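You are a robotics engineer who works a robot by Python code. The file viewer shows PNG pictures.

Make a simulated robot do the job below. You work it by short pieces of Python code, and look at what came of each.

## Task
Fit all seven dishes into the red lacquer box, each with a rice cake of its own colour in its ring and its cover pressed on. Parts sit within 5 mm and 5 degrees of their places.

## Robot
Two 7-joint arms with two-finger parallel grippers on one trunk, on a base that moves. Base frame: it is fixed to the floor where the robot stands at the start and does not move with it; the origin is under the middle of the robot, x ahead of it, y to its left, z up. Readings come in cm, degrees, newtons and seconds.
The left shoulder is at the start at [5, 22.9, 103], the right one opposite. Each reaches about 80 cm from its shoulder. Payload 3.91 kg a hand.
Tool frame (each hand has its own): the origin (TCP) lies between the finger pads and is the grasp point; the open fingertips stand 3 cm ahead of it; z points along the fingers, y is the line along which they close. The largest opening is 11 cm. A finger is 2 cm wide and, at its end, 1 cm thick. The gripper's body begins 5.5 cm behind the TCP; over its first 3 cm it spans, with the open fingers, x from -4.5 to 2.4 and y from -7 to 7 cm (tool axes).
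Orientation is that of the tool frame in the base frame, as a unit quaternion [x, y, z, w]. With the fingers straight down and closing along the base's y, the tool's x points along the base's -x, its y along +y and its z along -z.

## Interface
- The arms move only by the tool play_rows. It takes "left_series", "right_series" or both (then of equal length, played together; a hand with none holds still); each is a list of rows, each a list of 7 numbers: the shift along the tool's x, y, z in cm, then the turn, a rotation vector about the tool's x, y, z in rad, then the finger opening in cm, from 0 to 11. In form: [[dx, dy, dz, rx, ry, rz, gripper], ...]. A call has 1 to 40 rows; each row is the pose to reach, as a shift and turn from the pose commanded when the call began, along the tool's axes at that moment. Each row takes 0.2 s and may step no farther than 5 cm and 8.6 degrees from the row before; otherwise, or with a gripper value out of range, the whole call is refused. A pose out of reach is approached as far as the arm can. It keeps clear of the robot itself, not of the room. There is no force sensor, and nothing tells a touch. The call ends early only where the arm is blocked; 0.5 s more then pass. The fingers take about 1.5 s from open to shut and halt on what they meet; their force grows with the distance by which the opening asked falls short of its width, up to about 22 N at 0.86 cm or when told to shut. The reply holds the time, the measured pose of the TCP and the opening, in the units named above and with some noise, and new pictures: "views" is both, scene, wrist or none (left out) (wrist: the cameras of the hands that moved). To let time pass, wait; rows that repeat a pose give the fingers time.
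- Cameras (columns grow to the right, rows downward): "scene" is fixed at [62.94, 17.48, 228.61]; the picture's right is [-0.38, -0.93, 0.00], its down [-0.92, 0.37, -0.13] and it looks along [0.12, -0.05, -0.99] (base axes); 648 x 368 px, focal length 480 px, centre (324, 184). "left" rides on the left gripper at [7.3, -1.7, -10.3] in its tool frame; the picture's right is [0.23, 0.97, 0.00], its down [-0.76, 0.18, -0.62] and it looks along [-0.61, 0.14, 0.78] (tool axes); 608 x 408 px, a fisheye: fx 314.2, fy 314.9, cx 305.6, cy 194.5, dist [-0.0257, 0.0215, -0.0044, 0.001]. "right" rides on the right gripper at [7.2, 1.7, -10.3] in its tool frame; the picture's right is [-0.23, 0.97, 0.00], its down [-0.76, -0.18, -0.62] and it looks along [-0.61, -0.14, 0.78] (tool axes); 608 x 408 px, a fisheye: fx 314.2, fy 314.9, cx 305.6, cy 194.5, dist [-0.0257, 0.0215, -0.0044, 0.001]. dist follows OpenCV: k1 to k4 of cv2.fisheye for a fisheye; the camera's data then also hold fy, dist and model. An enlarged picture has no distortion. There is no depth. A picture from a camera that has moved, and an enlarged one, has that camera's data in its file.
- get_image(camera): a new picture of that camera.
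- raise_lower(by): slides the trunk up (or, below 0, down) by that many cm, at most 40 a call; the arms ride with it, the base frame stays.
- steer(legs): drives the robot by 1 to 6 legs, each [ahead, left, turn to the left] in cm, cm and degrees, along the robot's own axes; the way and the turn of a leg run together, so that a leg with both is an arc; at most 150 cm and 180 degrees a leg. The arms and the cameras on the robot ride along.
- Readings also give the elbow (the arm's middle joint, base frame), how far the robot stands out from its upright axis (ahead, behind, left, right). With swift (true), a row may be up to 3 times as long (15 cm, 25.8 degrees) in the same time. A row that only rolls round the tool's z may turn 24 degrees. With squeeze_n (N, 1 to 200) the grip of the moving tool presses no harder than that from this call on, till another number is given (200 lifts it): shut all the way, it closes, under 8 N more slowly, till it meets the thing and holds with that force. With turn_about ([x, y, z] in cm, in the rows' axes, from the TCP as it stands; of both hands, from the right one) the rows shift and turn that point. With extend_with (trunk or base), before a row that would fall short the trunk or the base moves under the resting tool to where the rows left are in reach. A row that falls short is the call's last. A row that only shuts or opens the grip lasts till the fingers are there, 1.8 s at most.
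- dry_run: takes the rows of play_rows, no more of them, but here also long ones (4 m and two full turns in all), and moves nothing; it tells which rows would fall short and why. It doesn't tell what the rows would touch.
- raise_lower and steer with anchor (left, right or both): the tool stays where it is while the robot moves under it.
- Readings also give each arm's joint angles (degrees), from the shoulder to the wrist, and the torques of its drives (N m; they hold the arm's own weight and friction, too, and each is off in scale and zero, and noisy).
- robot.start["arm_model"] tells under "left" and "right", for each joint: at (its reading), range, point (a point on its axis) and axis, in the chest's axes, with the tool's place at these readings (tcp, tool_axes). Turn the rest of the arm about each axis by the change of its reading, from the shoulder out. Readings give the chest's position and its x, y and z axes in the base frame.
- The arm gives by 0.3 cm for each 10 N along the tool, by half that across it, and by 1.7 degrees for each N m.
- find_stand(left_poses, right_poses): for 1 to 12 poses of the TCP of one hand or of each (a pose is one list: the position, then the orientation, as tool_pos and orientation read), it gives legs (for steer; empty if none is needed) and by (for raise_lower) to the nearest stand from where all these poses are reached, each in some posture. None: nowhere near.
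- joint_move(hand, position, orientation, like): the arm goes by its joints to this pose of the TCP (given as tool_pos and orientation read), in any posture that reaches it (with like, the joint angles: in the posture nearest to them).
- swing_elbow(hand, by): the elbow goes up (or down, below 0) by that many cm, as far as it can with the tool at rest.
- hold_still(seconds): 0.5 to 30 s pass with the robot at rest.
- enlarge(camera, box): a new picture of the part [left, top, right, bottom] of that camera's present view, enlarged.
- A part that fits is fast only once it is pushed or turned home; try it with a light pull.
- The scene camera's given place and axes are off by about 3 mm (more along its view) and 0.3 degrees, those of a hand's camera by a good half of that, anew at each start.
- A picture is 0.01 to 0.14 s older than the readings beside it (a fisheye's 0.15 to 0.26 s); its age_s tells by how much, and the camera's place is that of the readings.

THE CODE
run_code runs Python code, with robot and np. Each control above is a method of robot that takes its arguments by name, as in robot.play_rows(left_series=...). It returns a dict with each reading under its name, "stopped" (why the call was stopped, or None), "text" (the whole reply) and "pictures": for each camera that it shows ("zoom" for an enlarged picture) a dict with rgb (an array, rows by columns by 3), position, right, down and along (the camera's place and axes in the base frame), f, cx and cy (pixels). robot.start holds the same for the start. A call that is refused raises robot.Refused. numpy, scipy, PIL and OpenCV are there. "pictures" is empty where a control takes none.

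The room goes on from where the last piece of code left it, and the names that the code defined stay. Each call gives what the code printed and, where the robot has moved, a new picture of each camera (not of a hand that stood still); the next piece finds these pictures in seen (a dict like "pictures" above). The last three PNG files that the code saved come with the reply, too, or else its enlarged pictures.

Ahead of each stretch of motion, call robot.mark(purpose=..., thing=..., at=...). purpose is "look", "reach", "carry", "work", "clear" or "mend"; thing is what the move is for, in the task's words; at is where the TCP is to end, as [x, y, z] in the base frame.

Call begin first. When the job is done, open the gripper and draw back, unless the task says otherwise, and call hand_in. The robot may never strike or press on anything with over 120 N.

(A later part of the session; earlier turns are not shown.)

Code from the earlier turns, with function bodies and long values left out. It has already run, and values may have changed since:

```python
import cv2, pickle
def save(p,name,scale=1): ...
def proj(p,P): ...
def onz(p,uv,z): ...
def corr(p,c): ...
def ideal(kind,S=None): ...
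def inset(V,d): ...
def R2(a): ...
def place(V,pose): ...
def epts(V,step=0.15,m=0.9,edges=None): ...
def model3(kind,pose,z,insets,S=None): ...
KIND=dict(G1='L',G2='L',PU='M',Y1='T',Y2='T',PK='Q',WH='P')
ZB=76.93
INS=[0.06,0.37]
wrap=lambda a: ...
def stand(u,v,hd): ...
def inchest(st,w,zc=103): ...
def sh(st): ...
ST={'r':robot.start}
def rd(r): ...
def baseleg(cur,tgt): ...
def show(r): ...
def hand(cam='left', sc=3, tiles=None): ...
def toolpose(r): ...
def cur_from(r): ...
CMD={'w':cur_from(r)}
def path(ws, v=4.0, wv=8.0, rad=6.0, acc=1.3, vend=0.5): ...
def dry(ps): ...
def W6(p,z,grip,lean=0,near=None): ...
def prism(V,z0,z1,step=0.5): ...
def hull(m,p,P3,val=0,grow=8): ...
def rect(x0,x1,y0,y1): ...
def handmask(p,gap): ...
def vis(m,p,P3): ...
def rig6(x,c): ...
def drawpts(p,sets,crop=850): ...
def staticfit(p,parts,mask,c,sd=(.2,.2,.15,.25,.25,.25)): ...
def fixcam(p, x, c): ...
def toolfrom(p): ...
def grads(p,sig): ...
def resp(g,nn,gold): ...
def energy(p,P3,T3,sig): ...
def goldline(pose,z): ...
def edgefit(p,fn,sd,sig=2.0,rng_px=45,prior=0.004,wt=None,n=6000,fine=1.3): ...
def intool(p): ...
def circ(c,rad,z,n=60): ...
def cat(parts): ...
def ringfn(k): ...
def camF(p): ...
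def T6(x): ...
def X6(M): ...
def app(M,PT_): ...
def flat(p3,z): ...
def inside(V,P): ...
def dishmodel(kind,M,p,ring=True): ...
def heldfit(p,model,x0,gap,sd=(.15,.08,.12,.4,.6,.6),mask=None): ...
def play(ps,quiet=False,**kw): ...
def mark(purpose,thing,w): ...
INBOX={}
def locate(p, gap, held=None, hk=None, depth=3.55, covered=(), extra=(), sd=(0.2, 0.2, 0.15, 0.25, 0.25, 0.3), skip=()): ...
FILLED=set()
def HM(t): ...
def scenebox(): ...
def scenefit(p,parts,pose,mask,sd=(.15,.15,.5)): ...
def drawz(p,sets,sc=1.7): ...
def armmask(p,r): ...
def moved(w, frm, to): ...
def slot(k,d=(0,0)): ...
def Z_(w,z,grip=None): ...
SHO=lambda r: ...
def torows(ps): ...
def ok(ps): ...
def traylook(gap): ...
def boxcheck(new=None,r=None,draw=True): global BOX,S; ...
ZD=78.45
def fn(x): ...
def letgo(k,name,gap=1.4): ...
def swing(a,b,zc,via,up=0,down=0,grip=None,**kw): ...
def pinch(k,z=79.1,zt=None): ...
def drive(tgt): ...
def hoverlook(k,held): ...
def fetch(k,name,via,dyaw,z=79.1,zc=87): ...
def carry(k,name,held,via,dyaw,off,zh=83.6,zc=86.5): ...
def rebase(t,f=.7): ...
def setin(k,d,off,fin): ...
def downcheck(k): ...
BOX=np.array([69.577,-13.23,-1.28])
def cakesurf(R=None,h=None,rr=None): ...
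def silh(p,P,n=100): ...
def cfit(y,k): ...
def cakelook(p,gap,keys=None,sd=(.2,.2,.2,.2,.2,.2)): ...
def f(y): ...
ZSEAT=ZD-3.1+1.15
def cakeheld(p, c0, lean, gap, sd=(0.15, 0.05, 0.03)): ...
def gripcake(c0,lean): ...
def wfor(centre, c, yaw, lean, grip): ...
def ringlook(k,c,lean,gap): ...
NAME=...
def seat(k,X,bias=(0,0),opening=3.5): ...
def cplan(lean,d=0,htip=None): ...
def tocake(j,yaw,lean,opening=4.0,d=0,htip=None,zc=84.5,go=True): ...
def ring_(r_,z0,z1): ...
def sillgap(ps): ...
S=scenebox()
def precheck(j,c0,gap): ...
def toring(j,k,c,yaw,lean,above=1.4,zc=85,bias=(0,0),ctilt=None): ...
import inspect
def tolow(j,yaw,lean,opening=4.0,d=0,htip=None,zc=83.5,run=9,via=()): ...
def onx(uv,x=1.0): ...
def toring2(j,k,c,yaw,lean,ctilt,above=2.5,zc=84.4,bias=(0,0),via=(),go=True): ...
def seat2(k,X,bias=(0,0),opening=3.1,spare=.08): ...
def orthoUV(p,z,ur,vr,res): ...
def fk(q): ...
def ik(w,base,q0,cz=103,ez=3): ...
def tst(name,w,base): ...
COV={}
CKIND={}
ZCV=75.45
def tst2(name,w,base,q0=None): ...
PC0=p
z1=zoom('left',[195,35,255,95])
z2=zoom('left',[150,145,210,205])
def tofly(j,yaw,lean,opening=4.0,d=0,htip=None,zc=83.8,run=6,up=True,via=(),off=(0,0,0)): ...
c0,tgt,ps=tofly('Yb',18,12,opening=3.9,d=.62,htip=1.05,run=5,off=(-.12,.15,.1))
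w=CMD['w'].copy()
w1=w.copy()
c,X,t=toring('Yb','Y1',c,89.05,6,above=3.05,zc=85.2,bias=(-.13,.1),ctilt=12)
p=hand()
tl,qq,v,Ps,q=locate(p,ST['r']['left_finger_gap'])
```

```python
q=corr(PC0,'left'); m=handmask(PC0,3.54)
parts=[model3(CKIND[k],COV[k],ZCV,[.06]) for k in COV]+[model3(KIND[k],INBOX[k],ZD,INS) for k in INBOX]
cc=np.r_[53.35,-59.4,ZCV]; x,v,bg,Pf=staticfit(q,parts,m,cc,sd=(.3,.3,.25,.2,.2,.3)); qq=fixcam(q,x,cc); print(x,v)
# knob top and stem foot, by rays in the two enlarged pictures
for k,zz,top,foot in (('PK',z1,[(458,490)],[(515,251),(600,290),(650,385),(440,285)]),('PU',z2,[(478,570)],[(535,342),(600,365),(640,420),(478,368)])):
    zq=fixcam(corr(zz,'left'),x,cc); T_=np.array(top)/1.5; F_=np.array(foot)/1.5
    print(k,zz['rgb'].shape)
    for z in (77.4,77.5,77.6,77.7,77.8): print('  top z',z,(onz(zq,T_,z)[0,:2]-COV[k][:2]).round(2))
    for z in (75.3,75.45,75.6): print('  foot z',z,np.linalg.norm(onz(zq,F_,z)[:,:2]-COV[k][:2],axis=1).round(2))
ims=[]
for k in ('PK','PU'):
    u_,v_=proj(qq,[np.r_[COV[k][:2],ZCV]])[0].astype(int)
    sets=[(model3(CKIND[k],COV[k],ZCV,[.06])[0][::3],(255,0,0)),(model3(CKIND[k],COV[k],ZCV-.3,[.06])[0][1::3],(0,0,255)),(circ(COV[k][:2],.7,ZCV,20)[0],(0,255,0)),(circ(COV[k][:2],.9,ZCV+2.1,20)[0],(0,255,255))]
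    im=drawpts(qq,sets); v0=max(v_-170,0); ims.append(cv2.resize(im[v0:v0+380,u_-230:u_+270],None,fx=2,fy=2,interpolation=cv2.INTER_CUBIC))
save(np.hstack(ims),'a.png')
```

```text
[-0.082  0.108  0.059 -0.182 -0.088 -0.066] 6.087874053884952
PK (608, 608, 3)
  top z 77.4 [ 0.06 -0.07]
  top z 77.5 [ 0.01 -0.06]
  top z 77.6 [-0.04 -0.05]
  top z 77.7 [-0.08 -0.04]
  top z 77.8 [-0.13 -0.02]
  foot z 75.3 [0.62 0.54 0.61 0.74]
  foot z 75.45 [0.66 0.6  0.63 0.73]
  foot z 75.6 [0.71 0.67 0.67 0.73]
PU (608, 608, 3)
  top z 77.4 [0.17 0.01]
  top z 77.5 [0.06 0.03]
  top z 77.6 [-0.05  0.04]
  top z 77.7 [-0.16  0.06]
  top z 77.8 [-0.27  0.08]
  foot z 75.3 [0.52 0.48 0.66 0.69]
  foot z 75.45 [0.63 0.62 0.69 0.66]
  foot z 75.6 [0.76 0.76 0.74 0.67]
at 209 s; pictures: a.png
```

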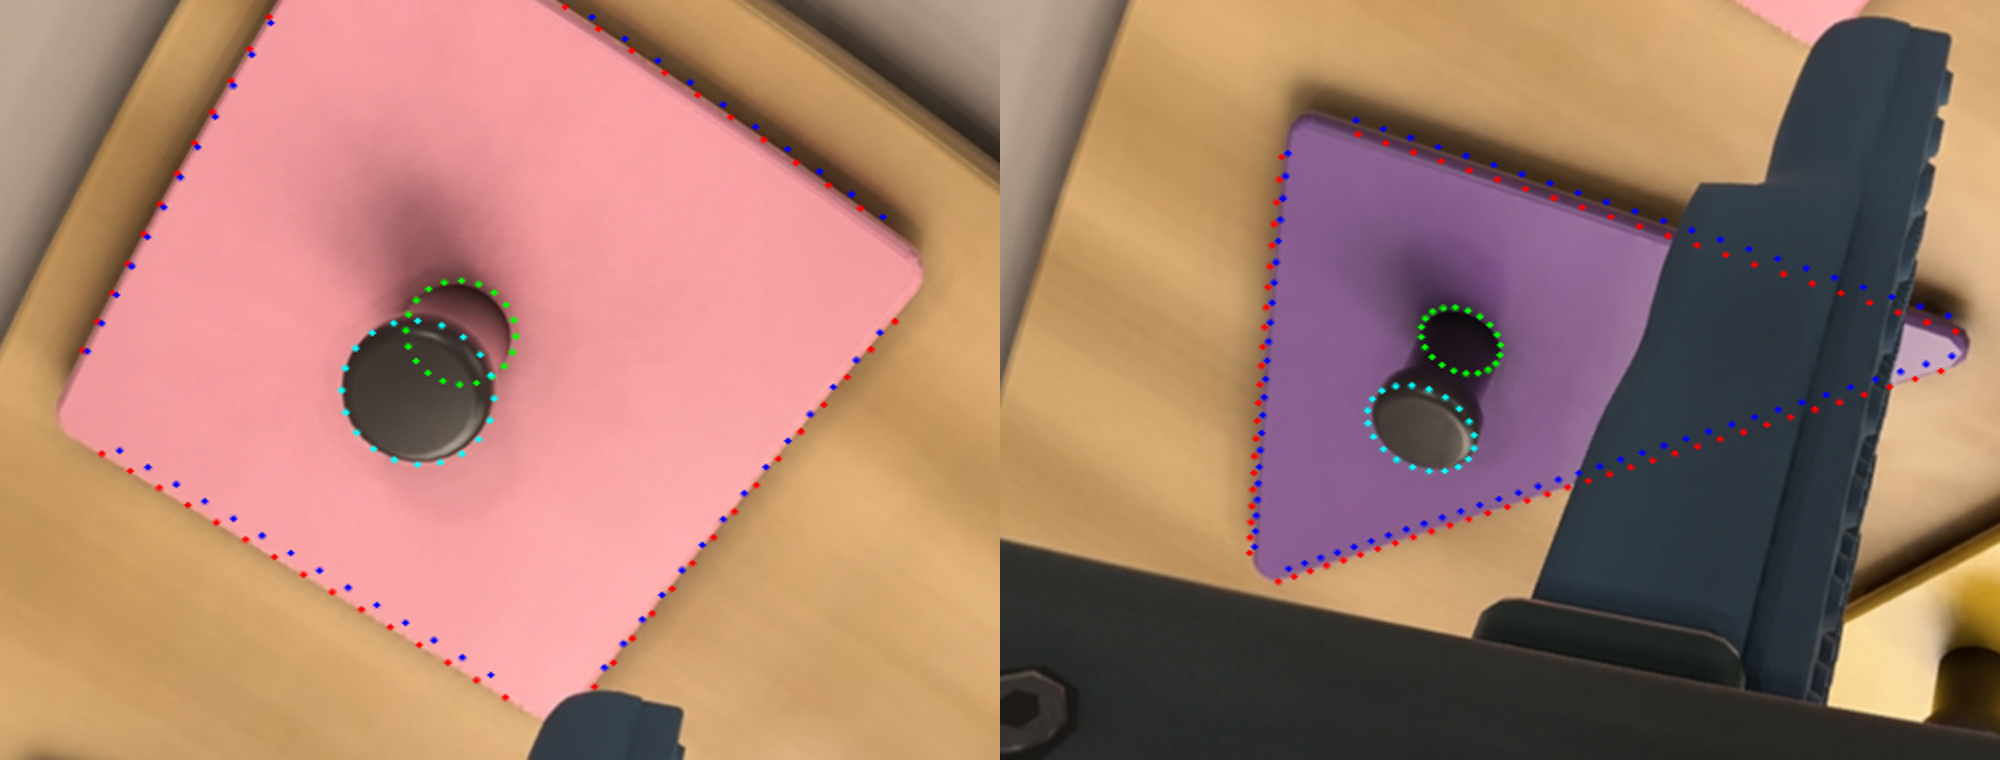

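```python
ZCV=75.52; CM=dict(t=.3,b=.04,ins=.06)
def covermodel(kind,M,p,foot=True):
    V=inset(ideal(kind),CM['ins']); P,N,I=epts(V,step=.12,m=.8); c=(p['position']-M[:3,3])@M[:3,:3]
    near=((c[:2]-P)*N).sum(1)>0
    P3=np.c_[P,np.where(near,-CM['t']+CM['b'],-CM['b'])]; T3=np.c_[-N[:,1],N[:,0],np.zeros(len(N))]
    if foot:
        A,B=circ([0,0],.67,0,40); o=(A[:,:2]@c[:2])/.67/np.linalg.norm(c[:2])>.45; P3=np.vstack([P3,A[o]]); T3=np.vstack([T3,B[o]])
    return P3,T3
def knobs(m,q,poses,z):
    for ps_ in poses: hull(m,q,np.vstack([circ(ps_[:2],r_,z+h_,16)[0] for r_,h_ in ((.7,0),(.95,1.5),(.95,2.05))]),grow=4)
def traylook(p,gap,sd=(.2,.2,.15,.2,.2,.3)):
    q=corr(p,'left'); m=handmask(p,gap); knobs(m,q,COV.values(),ZCV)
    parts=[app(T6(flat(COV[k],ZCV)),covermodel(CKIND[k],T6(flat(COV[k],ZCV)),q,False)) for k in COV]
    cc=np.r_[CMD['w'][:2],ZCV]; x,v,bg,Pf=staticfit(q,parts,m,cc,sd); t=toolfrom(fixcam(q,x,cc)); return t,v,Pf,q
w=CMD['w'].copy(); back=-np.r_[R2(w[3])@[1,0],0,0,0,0]
tgt=np.r_[COV['PK'][:2]-[.1,0],79.05,COV['PK'][2]-45,0,4.2]
a=Z_(w,w[2]+2.6)+back*.2; b_=Z_(a,86); v1=(b_+tgt)/2; v1[:3]=[70,-48,86]; v1[5]=4.2; d_=Z_(tgt,84.5)
ps1=path([a],v=1.4,acc=.5,vend=1.2); 
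w0=CMD['w']; CMD['w']=ps1[-1].copy(); ps2=path([b_,v1,d_,tgt],rad=[2.5,22,3],v=4.3,acc=2.0,vend=.4); CMD['w']=w0
ps=np.vstack([ps1,ps2]); print(ps.round(1)); print(ok(ps))
```

```text
[[ 69.4 -17.5  80.   89.    6.    3.2]
 [ 69.4 -17.5  80.6  89.    6.    3.2]
 [ 69.4 -17.6  81.5  89.    6.    3.2]
 [ 69.4 -17.7  82.4  89.    6.    3.2]
 [ 69.4 -17.7  83.5  89.    6.    3.2]
 [ 69.4 -19.2  85.9  87.6   5.8   3.2]
 [ 69.5 -23.3  86.   83.8   5.4   3.3]
 [ 69.6 -27.4  86.   79.9   5.    3.5]
 [ 69.7 -31.5  86.   76.    4.6   3.6]
 [ 69.7 -35.6  86.   72.1   4.2   3.8]
 [ 69.4 -39.7  86.   67.9   3.8   3.9]
 [ 68.7 -43.7  85.9  63.5   3.3   4. ]
 [ 67.6 -47.7  85.8  58.8   2.8   4.1]
 [ 65.9 -51.4  85.6  53.9   2.3   4.2]
 [ 63.7 -54.9  85.4  48.8   1.8   4.2]
 [ 61.  -58.   85.1  43.7   1.2   4.2]
 [ 58.3 -61.   84.9  38.6   0.7   4.2]
 [ 55.6 -64.   84.3  33.6   0.2   4.2]
 [ 54.7 -65.1  81.3  31.9   0.    4.2]
 [ 54.7 -65.1  79.4  31.9   0.    4.2]
 [ 54.7 -65.1  79.1  31.9   0.    4.2]]
True
at 209 s; pictures: scene
```

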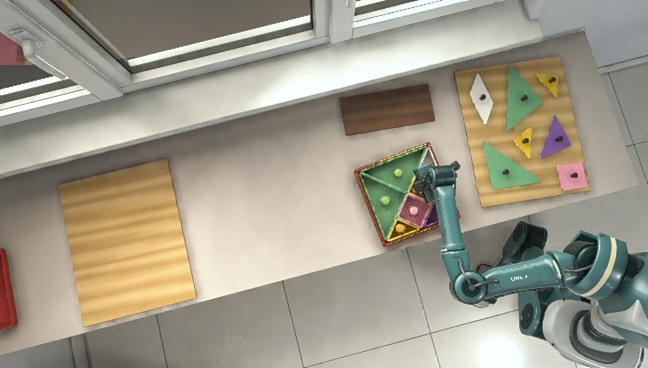

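```python
src=inspect.getsource(path).replace('vend=0.5):','vend=0.5,dec=None):').replace('vend+acc*.8*np','vend+(dec or acc*.8)*np'); exec(src)
CMD['w']=ps1[-1].copy(); ps2=path([b_,v1,d_,tgt],rad=[2.5,22,3],v=4.3,acc=2.0,vend=.3,dec=.7); CMD['w']=w0
ps=np.vstack([ps1,ps2]); assert ok(ps)
mark('reach','pink cover',tgt); r=play(ps)
p=hand(); t,v,Pf,q=traylook(p,r['left_finger_gap']); h=X6(np.linalg.inv(HM(t))@T6(flat(COV['PK'],ZCV))); print('tool',t,round(v,2),'cover in hand frame',h)
save(drawpts(q,[(Pf,(255,0,0))]),'b.png')
boxcheck(draw=False); save(drawz(S,[(silh(S,cakesurf()+np.r_[INBOX[k][:2],ZSEAT])[0][::2],(255,0,0)) for k in FILLED]),'a.png')
```

```text
t 213.5 stopped None tcp [ 54.71 -64.96  78.99] yaw/lean/roll [31.44  0.21 -0.53] gap 4.15 
 q [86.4, 60.5, -95.2, 131.5, -97.3, 84.8, -33.5] elbow [65.51, -37.09, 100.93] base [16.05, -57.35, -43.7] uv [ 23.33 -54.79] chest z 102.15
 cmd [ 54.7  -65.06  79.05  31.87   0.     4.2 ] err [ 0.01  0.1  -0.06]
tool [ 54.572 -64.967  79.161  31.443   0.103  -0.57 ] 5.71 cover in hand frame [ 0.139 -0.166 -3.643 45.422 -0.334  0.473]
box [ 69.585 -13.225  -1.261] 4.6 0.96
G2 [ 69.82   -6.13  268.553] off slot [ 0.08  0.07 -0.19] 5.9 1.0
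Y2 [60.255 -6.906 -1.592] off slot [ 0.05  0.11 -0.33] 8.1 1.0
G1 [ 76.626 -13.382 178.895] off slot [ 0.01 -0.    0.16] 6.3 1.0
WH [ 72.42  -22.34   88.314] off slot [ 0.03 -0.05 -0.42] 7.3 1.0
Y1 [ 69.615 -16.706  88.852] off slot [0.11 0.04 0.11] 7.2 1.0
PK [ 63.707 -13.061  43.624] off slot [ 0.12  0.03 -0.11] 7.1 1.0
PU [ 60.95  -21.661 223.708] off slot [ 0.04 -0.14 -0.03] 7.0 1.0
at 214 s; pictures: scene, left, b.png, a.png
```

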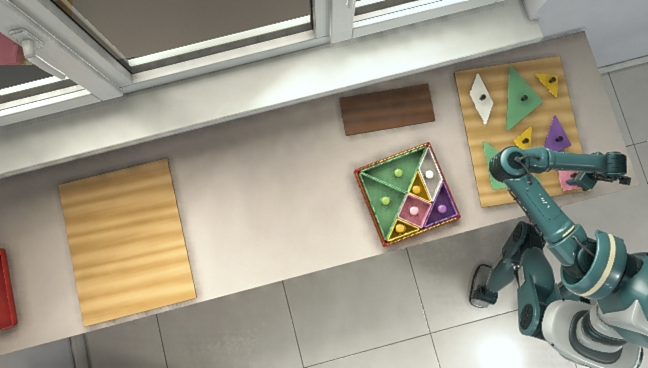

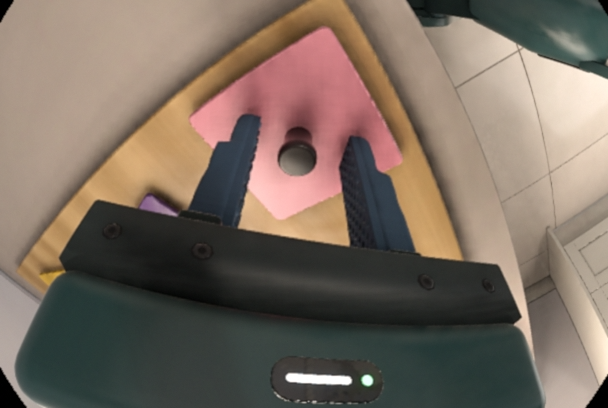

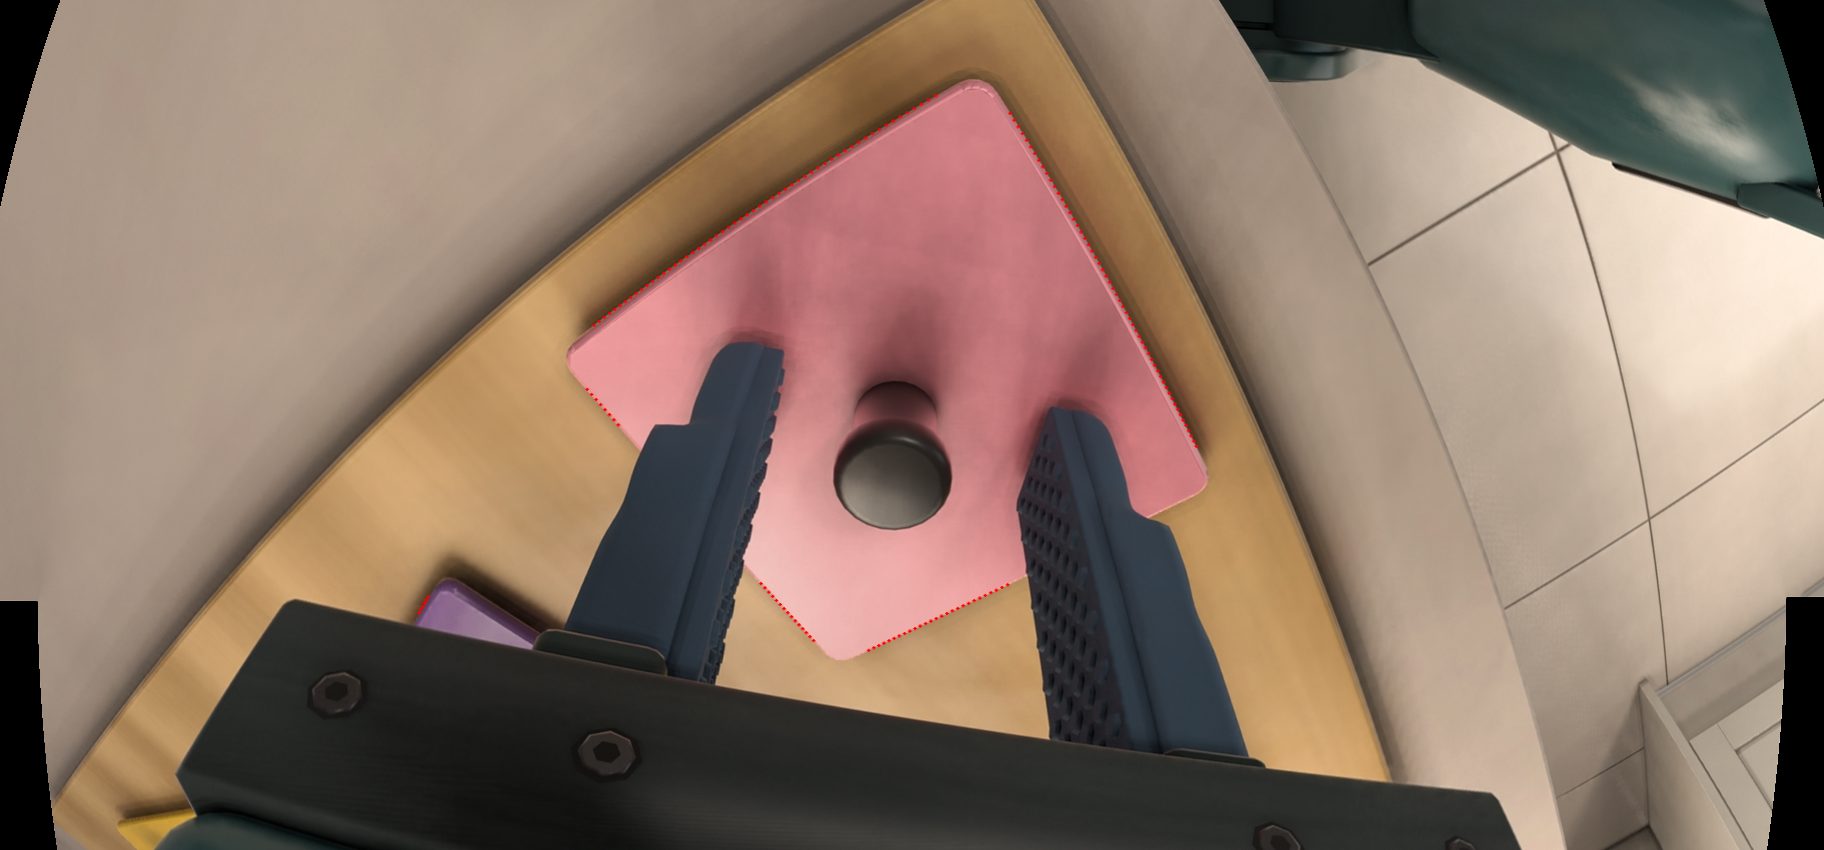

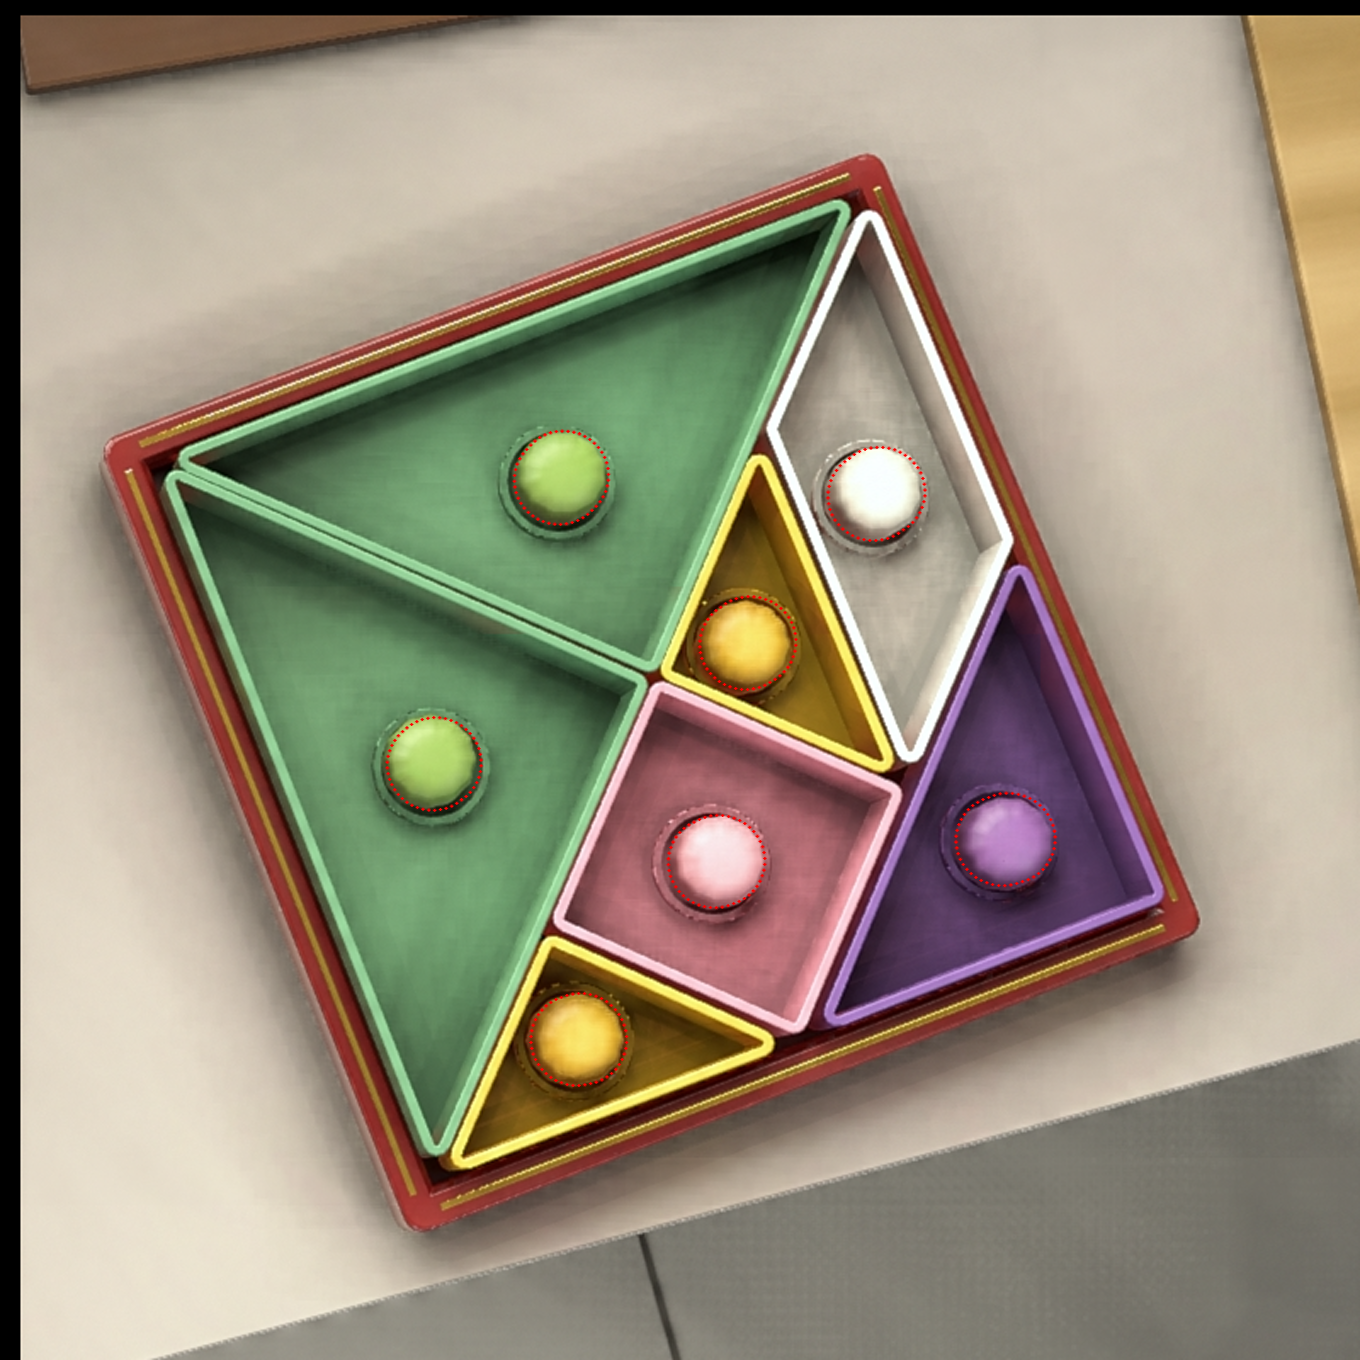

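```python
S_CAKES=S; INBOX0={k:v.copy() for k,v in INBOX.items()}
def coverheld(p,kind,h,gap,sd=(.12,.08,.04,.6,.5,.5)):
    m=handmask(p,gap); hull(m,camF(p),np.vstack([circ(h[:2],r_,h[2]+h_,16)[0] for r_,h_ in ((.95,1.45),(.95,2.05))]),grow=4)
    return heldfit(p,lambda M,q:covermodel(kind,M,q),h,gap,sd,mask=m)
def gripcover(j,h,dz=None,adjust=True):
    w=CMD['w'].copy(); h=h.copy(); e0=cur_from(ST['r'])[2]
    if adjust:
        w1=w.copy(); w1[:2]+=R2(w[3])@h[:2]; dz=h[2]+3.3 if dz is None else dz; w1[2]+=dz; play([w1],quiet=True); h[0]*=.5
    r=play([Z_(CMD['w'],CMD['w'][2],0)],squeeze_n=200); h[1]=0; h[2]-=cur_from(r)[2]-e0 if adjust else 0
    p=hand(); h2,v,Pf=coverheld(p,CKIND[j],h,r['left_finger_gap'],sd=(.12,.08,.1,.8,.4,.4)); print('expected',h.round(2),'held',h2,round(v,2)); save(drawpts(camF(p),[(Pf,(255,0,0))]),'c.png'); return h2,p
h,pg=gripcover('PK',h)
```

```text
t 215.0 stopped None tcp [ 55.   -65.11  78.64] yaw/lean/roll [31.43  0.13 -0.39] gap 1.67 
 q [86.1, 60.5, -95.4, 130.8, -97.7, 84.5, -34.1] elbow [65.36, -37.12, 100.99] base [16.05, -57.35, -43.7] uv [ 23.33 -54.79] chest z 102.15
 cmd [ 54.91 -65.13  78.71  31.87   0.     0.  ] err [ 0.09  0.02 -0.07]
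expected [ 0.07  0.   -3.29 45.42 -0.33  0.47] held [-0.02   0.007 -3.241 45.346 -0.333  0.385] 5.86
at 215 s; pictures: scene, left, c.png
```

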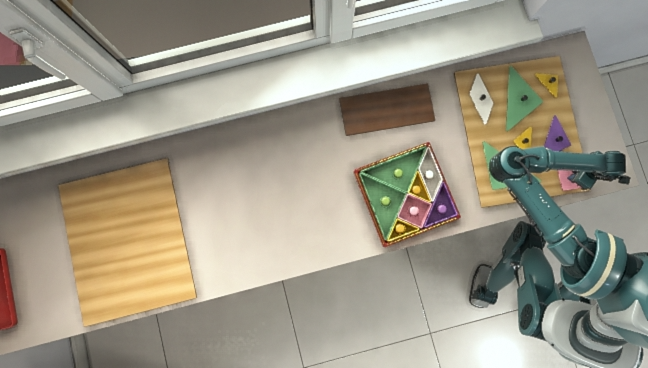

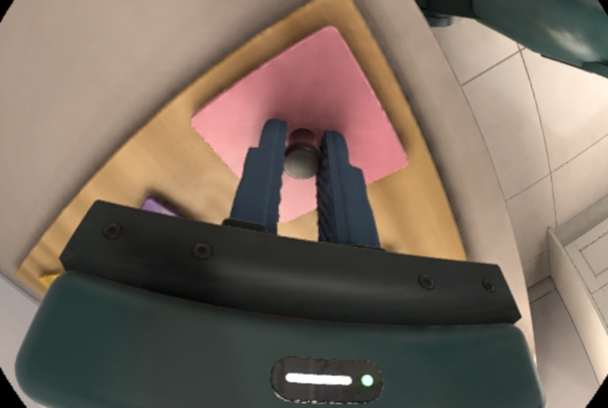

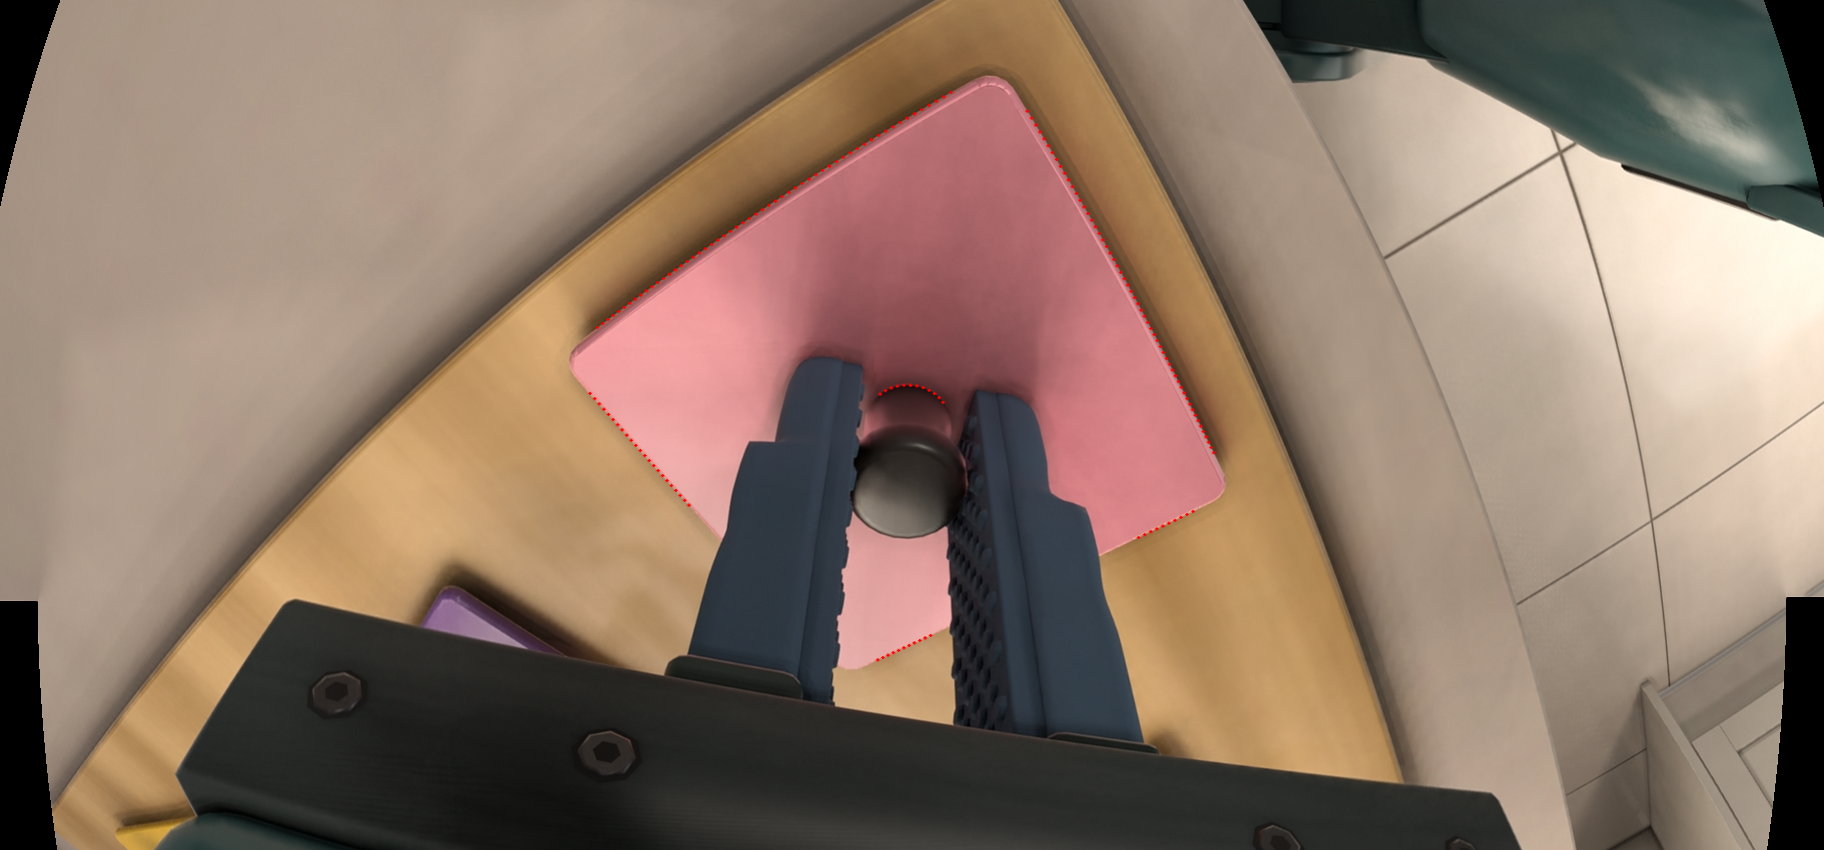

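```python
COVERED={}; ZTOP=ZD+.3
def boxparts(q,m,skip=()):
    m2=m.copy(); mo=m.copy(); parts=[]
    for k,ps_ in INBOX.items(): hull(m2,q,prism(place(ideal(KIND[k]),ps_),ZB-1,ZD+(.3 if k in COVERED else 0)),grow=10)
    G=goldline(BOX,ZB); o=vis(m2,q,G[0]); parts.append((G[0][o],G[1][o]))
    for k in COVERED: hull(mo,q,prism(place(inset(ideal(KIND[k]),.06),INBOX[k]),ZD,ZTOP),grow=3)
    for k,ps_ in INBOX.items():
        if k in skip: continue
        if k in COVERED:
            M=T6(flat(ps_,ZTOP)); P,T=covermodel(KIND[k],M,q,False); o=P[:,2]>-.1; parts.append(app(M,(P[o],T[o])))
        else:
            M=T6(flat(ps_,ZD)); P,T=app(M,dishmodel(KIND[k],M,q,ring=False)); o=vis(mo,q,P); parts.append((P[o],T[o]))
    return parts
def coverlook(k,h,th,gap,skip=(),sd=(.08,.05,.03,.5,.6,.4),name='b.png'):
    p=hand(); h2,v,Pf=coverheld(p,KIND[k],h,gap,sd); print('held',h2,round(v,2))
    q=corr(p,'left'); m=handmask(p,gap); Pp=prism(inset(ideal(KIND[k]),0),-.35,.03); hull(m,camF(p),app(T6(h2),(Pp,Pp))[0],grow=6)
    knobs(m,q,[INBOX[i] for i in COVERED],ZTOP)
    cc=np.r_[CMD['w'][:2],ZD]; x,v,bg,Ps=staticfit(q,boxparts(q,m,skip),m,cc,sd=(.2,.2,.15,.2,.2,.3)); qq=fixcam(q,x,cc); t=toolfrom(qq)
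    X=X6(HM(t)@T6(h2)); off=np.r_[X[:2]-INBOX[k][:2],X[2]-ZTOP,wrap(X[3]-th),X[4:]]
    print('tool',t,round(v,2),'\ncover off its seat: xy',off[:2].round(3),'z',round(off[2],2),'yaw',round(off[3],2),'tilt',off[4:].round(2))
    im=drawpts(q,[(Ps,(0,0,255))]); save(drawpts(dict(camF(p),rgb=im),[(Pf,(255,0,0))]),name); LAST.update(p=p,qq=qq,t=t); return h2,X,off
LAST={}
def todish(j,k,h,th,via=(),zc=86.5,above=1.3,bias=(-.13,.12,.25),go=True):
    w=CMD['w'].copy(); yaw=w[3]+wrap(th-h[3]-w[3]); hov=wfor(np.r_[INBOX[k][:2],ZTOP+above]+bias,h[:3],yaw+.3,0,0)
    ps=swing(w,hov,zc,via,up=2.0,down=.3,v=4.2,acc=1.1,vend=.3,dec=.6); print('to',hov.round(2),len(ps),'rows; sill',sillgap(ps)); print(ps.round(1)[[1,2,3,4,5,-7,-6,-5,-4,-3,-2]])
    assert ok(list(ps)+[Z_(hov,hov[2]-above-1)]) and sillgap(ps)>1
    if not go: return
    mark('carry',NAME[k]+' cover',Z_(hov,hov[2]-above)); r=play(ps); COV.pop(j); return coverlook(k,h,th,r['left_finger_gap'])
th=INBOX['PK'][2]+90
h,X,off=todish('PK','PK',h,th,via=[(69,-46)])
```

```text
to [ 63.58 -12.92  83.54  88.58   0.     0.  ] 21 rows; sill 25.1
[[ 54.9 -65.1  81.   31.9   0.    0. ]
 [ 55.2 -64.7  83.7  32.4   0.    0. ]
 [ 56.9 -62.5  86.2  35.1   0.    0. ]
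 [ 59.2 -59.2  86.5  39.1   0.    0. ]
 [ 61.6 -56.   86.5  43.1   0.    0. ]
 [ 64.9 -21.2  86.5  80.2   0.    0. ]
 [ 64.4 -18.1  86.5  83.4   0.    0. ]
 [ 64.  -15.5  86.5  85.9   0.    0. ]
 [ 63.7 -13.7  85.9  87.8   0.    0. ]
 [ 63.6 -13.   84.7  88.5   0.    0. ]
 [ 63.6 -12.9  83.8  88.6   0.    0. ]]
t 219.7 stopped None tcp [ 63.82 -12.94  83.23] yaw/lean/roll [88.05 -0.24 -0.41] gap 1.67 
 q [95.0, 140.3, -90.3, 100.0, -93.1, 93.1, -88.5] elbow [33.68, -12.99, 100.63] base [16.05, -57.35, -43.7] uv [ 23.33 -54.79] chest z 102.48
 cmd [ 63.58 -12.92  83.54  88.58   0.     0.  ] err [ 0.24 -0.02 -0.31]
held [-0.122 -0.113 -3.156 45.584 -1.964  0.816] 6.37
tool [ 63.798 -12.968  83.271  88.195  -0.328  -0.241] 5.93 
cover off its seat: xy [ 0.212 -0.05 ] z 1.37 yaw 0.15 tilt [-1.56  0.88]
at 220 s; pictures: scene, left, b.png
```

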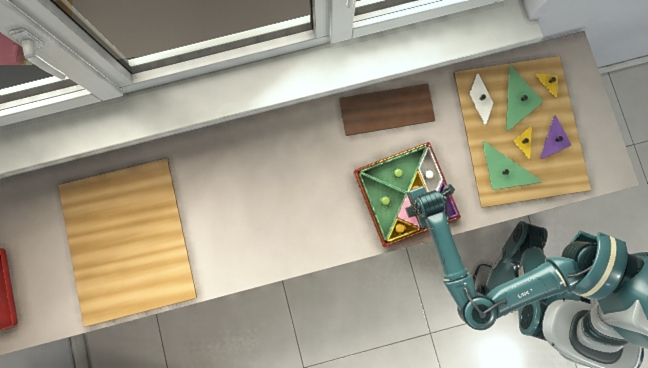

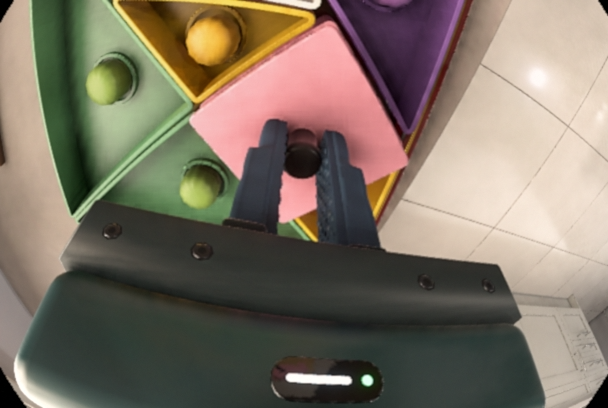

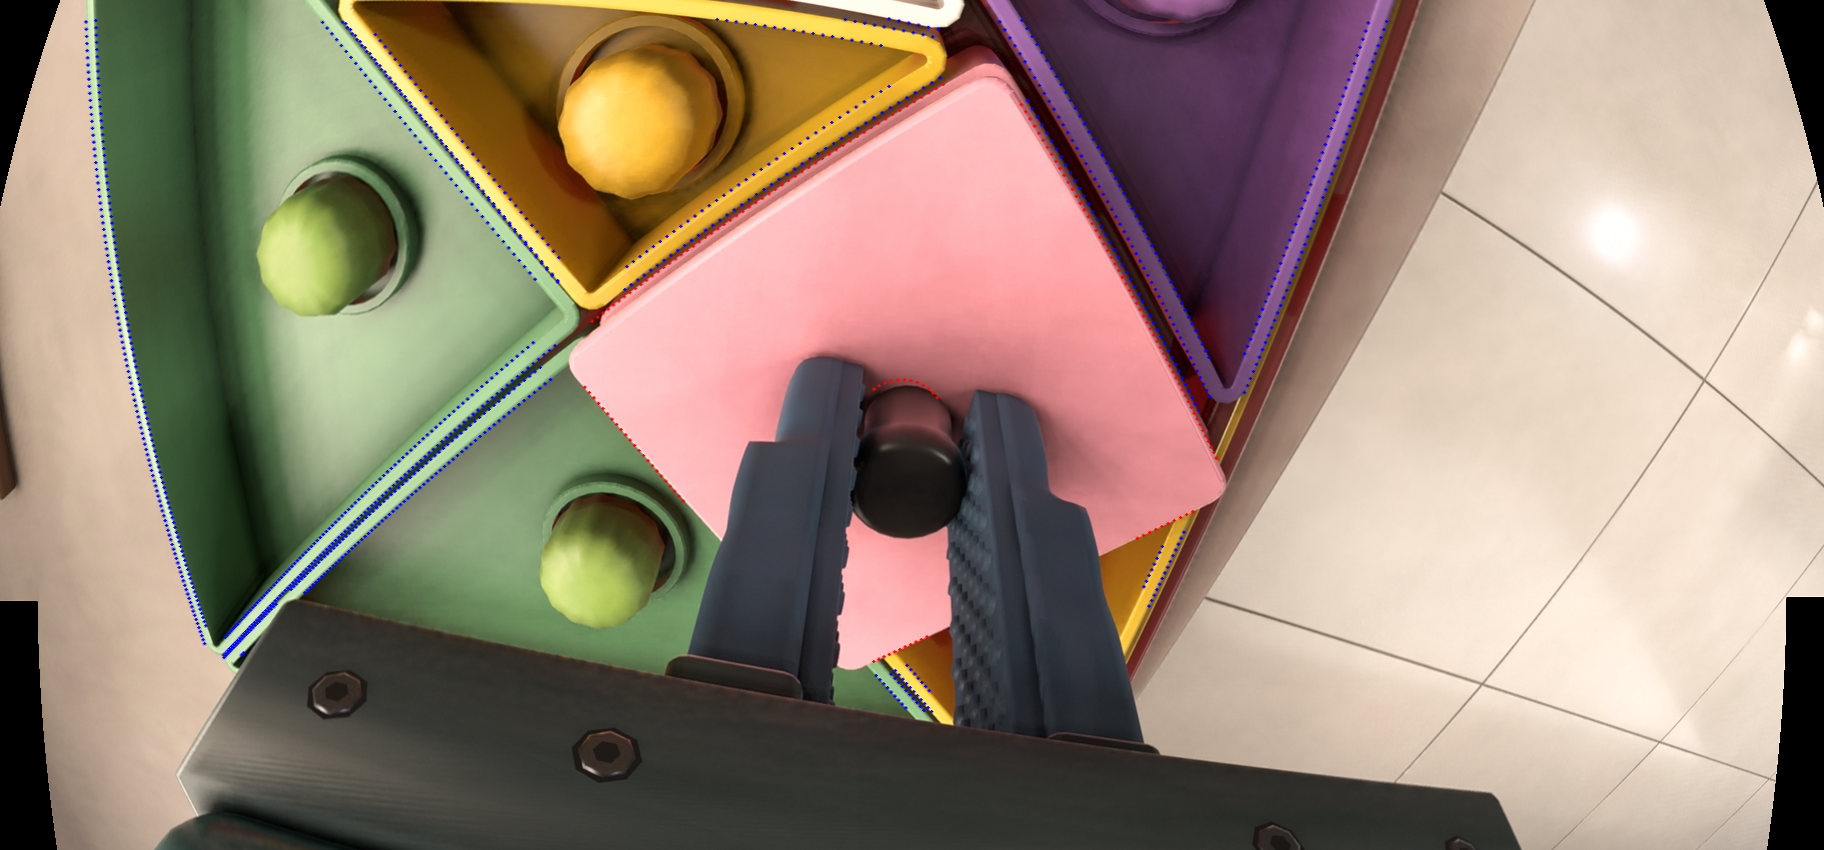

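```python
HG_=np.array([-0.02,0.007,-3.241,45.346,-0.333,0.385])
def coverlook(k,h,th,gap,skip=(),name='b.png',refit=False,p=None):
    p=p or hand(); qh=camF(p); m0=handmask(p,gap); hull(m0,qh,np.vstack([circ(h[:2],r_,h[2]+h_,16)[0] for r_,h_ in ((.95,1.45),(.95,2.05))]),grow=4)
    def far(M,q_):
        P,T=covermodel(KIND[k],M,q_); o=P[:,2]>-.1; return P[o],T[o]
    h2,v,Pf=heldfit(p,far,h,gap,(.04,.03,.03,.3,.2,.2),mask=m0); print('slip in the hand',(h2-h).round(2),round(v,2))
    if refit: h=h2
    Pf,Tf=app(T6(h),covermodel(KIND[k],T6(h),qh)); Pf=Pf[vis(m0,qh,Pf)]
    q=corr(p,'left'); m=handmask(p,gap); Pp=prism(inset(ideal(KIND[k]),0),-.35,.03); hull(m,qh,app(T6(h),(Pp,Pp))[0],grow=6)
    knobs(m,q,[INBOX[i] for i in COVERED],ZTOP)
    cc=np.r_[CMD['w'][:2],ZD]; x,v,bg,Ps=staticfit(q,boxparts(q,m,skip),m,cc,sd=(.2,.2,.15,.2,.2,.3)); qq=fixcam(q,x,cc); t=toolfrom(qq)
    X=X6(HM(t)@T6(h)); off=np.r_[X[:2]-INBOX[k][:2],X[2]-ZTOP,wrap(X[3]-th),X[4:]]
    print('tool',t,round(v,2),'\ncover off its seat: xy',off[:2].round(3),'z',round(off[2],2),'yaw',round(off[3],2),'tilt',off[4:].round(2))
    im=drawpts(q,[(Ps,(0,0,255))]); save(drawpts(dict(qh,rgb=im),[(Pf,(255,0,0))]),name); LAST.update(p=p,qq=qq,t=t); return h,X,off
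h,X,off=coverlook('PK',HG_,th,1.67)
print(ST['r']['left_joint torques'])
```

```text
slip in the hand [-0.07  0.02  0.1   0.01  0.63 -0.06] 6.53
tool [ 63.801 -12.972  83.272  88.21   -0.303  -0.225] 5.61 
cover off its seat: xy [0.098 0.052] z 1.28 yaw -0.07 tilt [0.04 0.44]
[-5.71, -0.21, 6.91, 0.25, -0.09, 0.15, 0.14]
at 220 s; pictures: b.png
```

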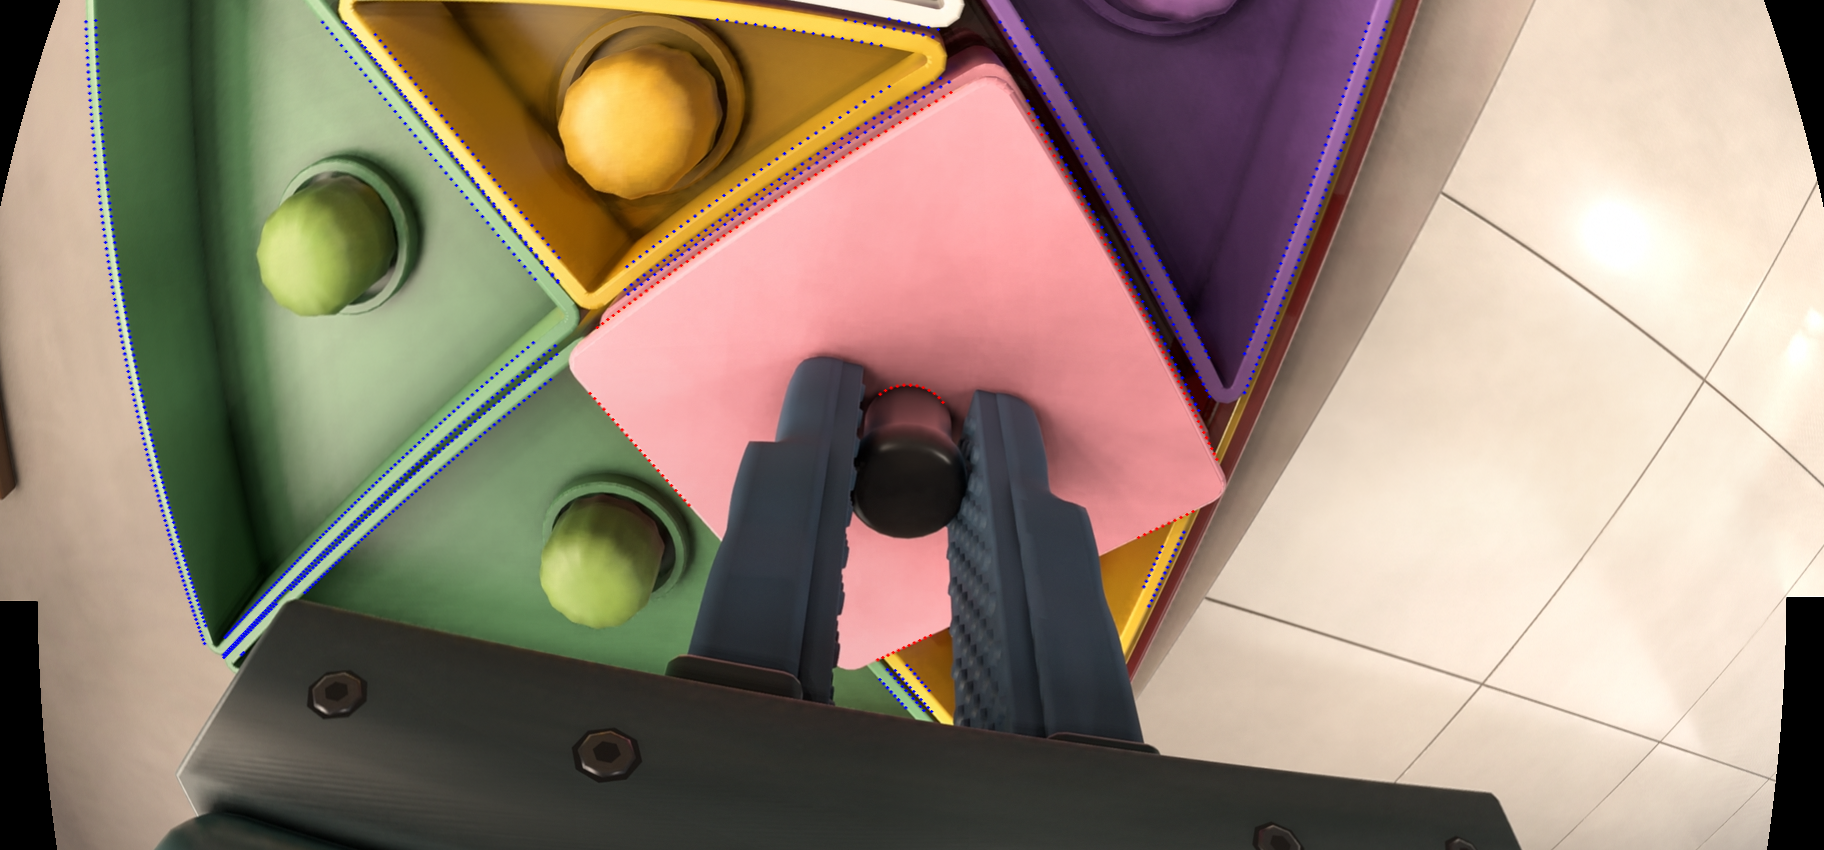

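```python
w=CMD['w'].copy(); w1=w.copy(); w1[:2]-=off[:2]+[.02,.04]; w1[3]-=off[3]
r=play(path([Z_(w1,w[2]-.3),Z_(w1,w[2]-off[2])],v=.5,acc=.35,vend=.15,rad=.1)); print(r['left_joint torques'])
h,X,off=coverlook('PK',h,th,1.67)
```

```text
t 220.9 stopped None tcp [ 63.85 -13.03  82.04] yaw/lean/roll [88.05 -0.07 -0.41] gap 1.67 
 q [95.4, 140.5, -92.5, 100.3, -93.8, 91.3, -88.3] elbow [33.59, -13.01, 100.09] base [16.04, -57.35, -43.7] uv [ 23.32 -54.79] chest z 102.48
 cmd [ 63.47 -13.01  82.26  88.65   0.     0.  ] err [ 0.38 -0.02 -0.22]
[-5.4, -0.91, 5.93, -0.19, -0.01, -0.01, 0.12]
slip in the hand [-0.01 -0.    0.01  0.02  0.13  0.02] 7.55
tool [ 63.645 -13.071  82.061  88.197  -0.201  -0.221] 5.69 
cover off its seat: xy [-0.058 -0.042] z 0.07 yaw -0.08 tilt [-0.03  0.37]
at 221 s; pictures: scene, left, b.png
```

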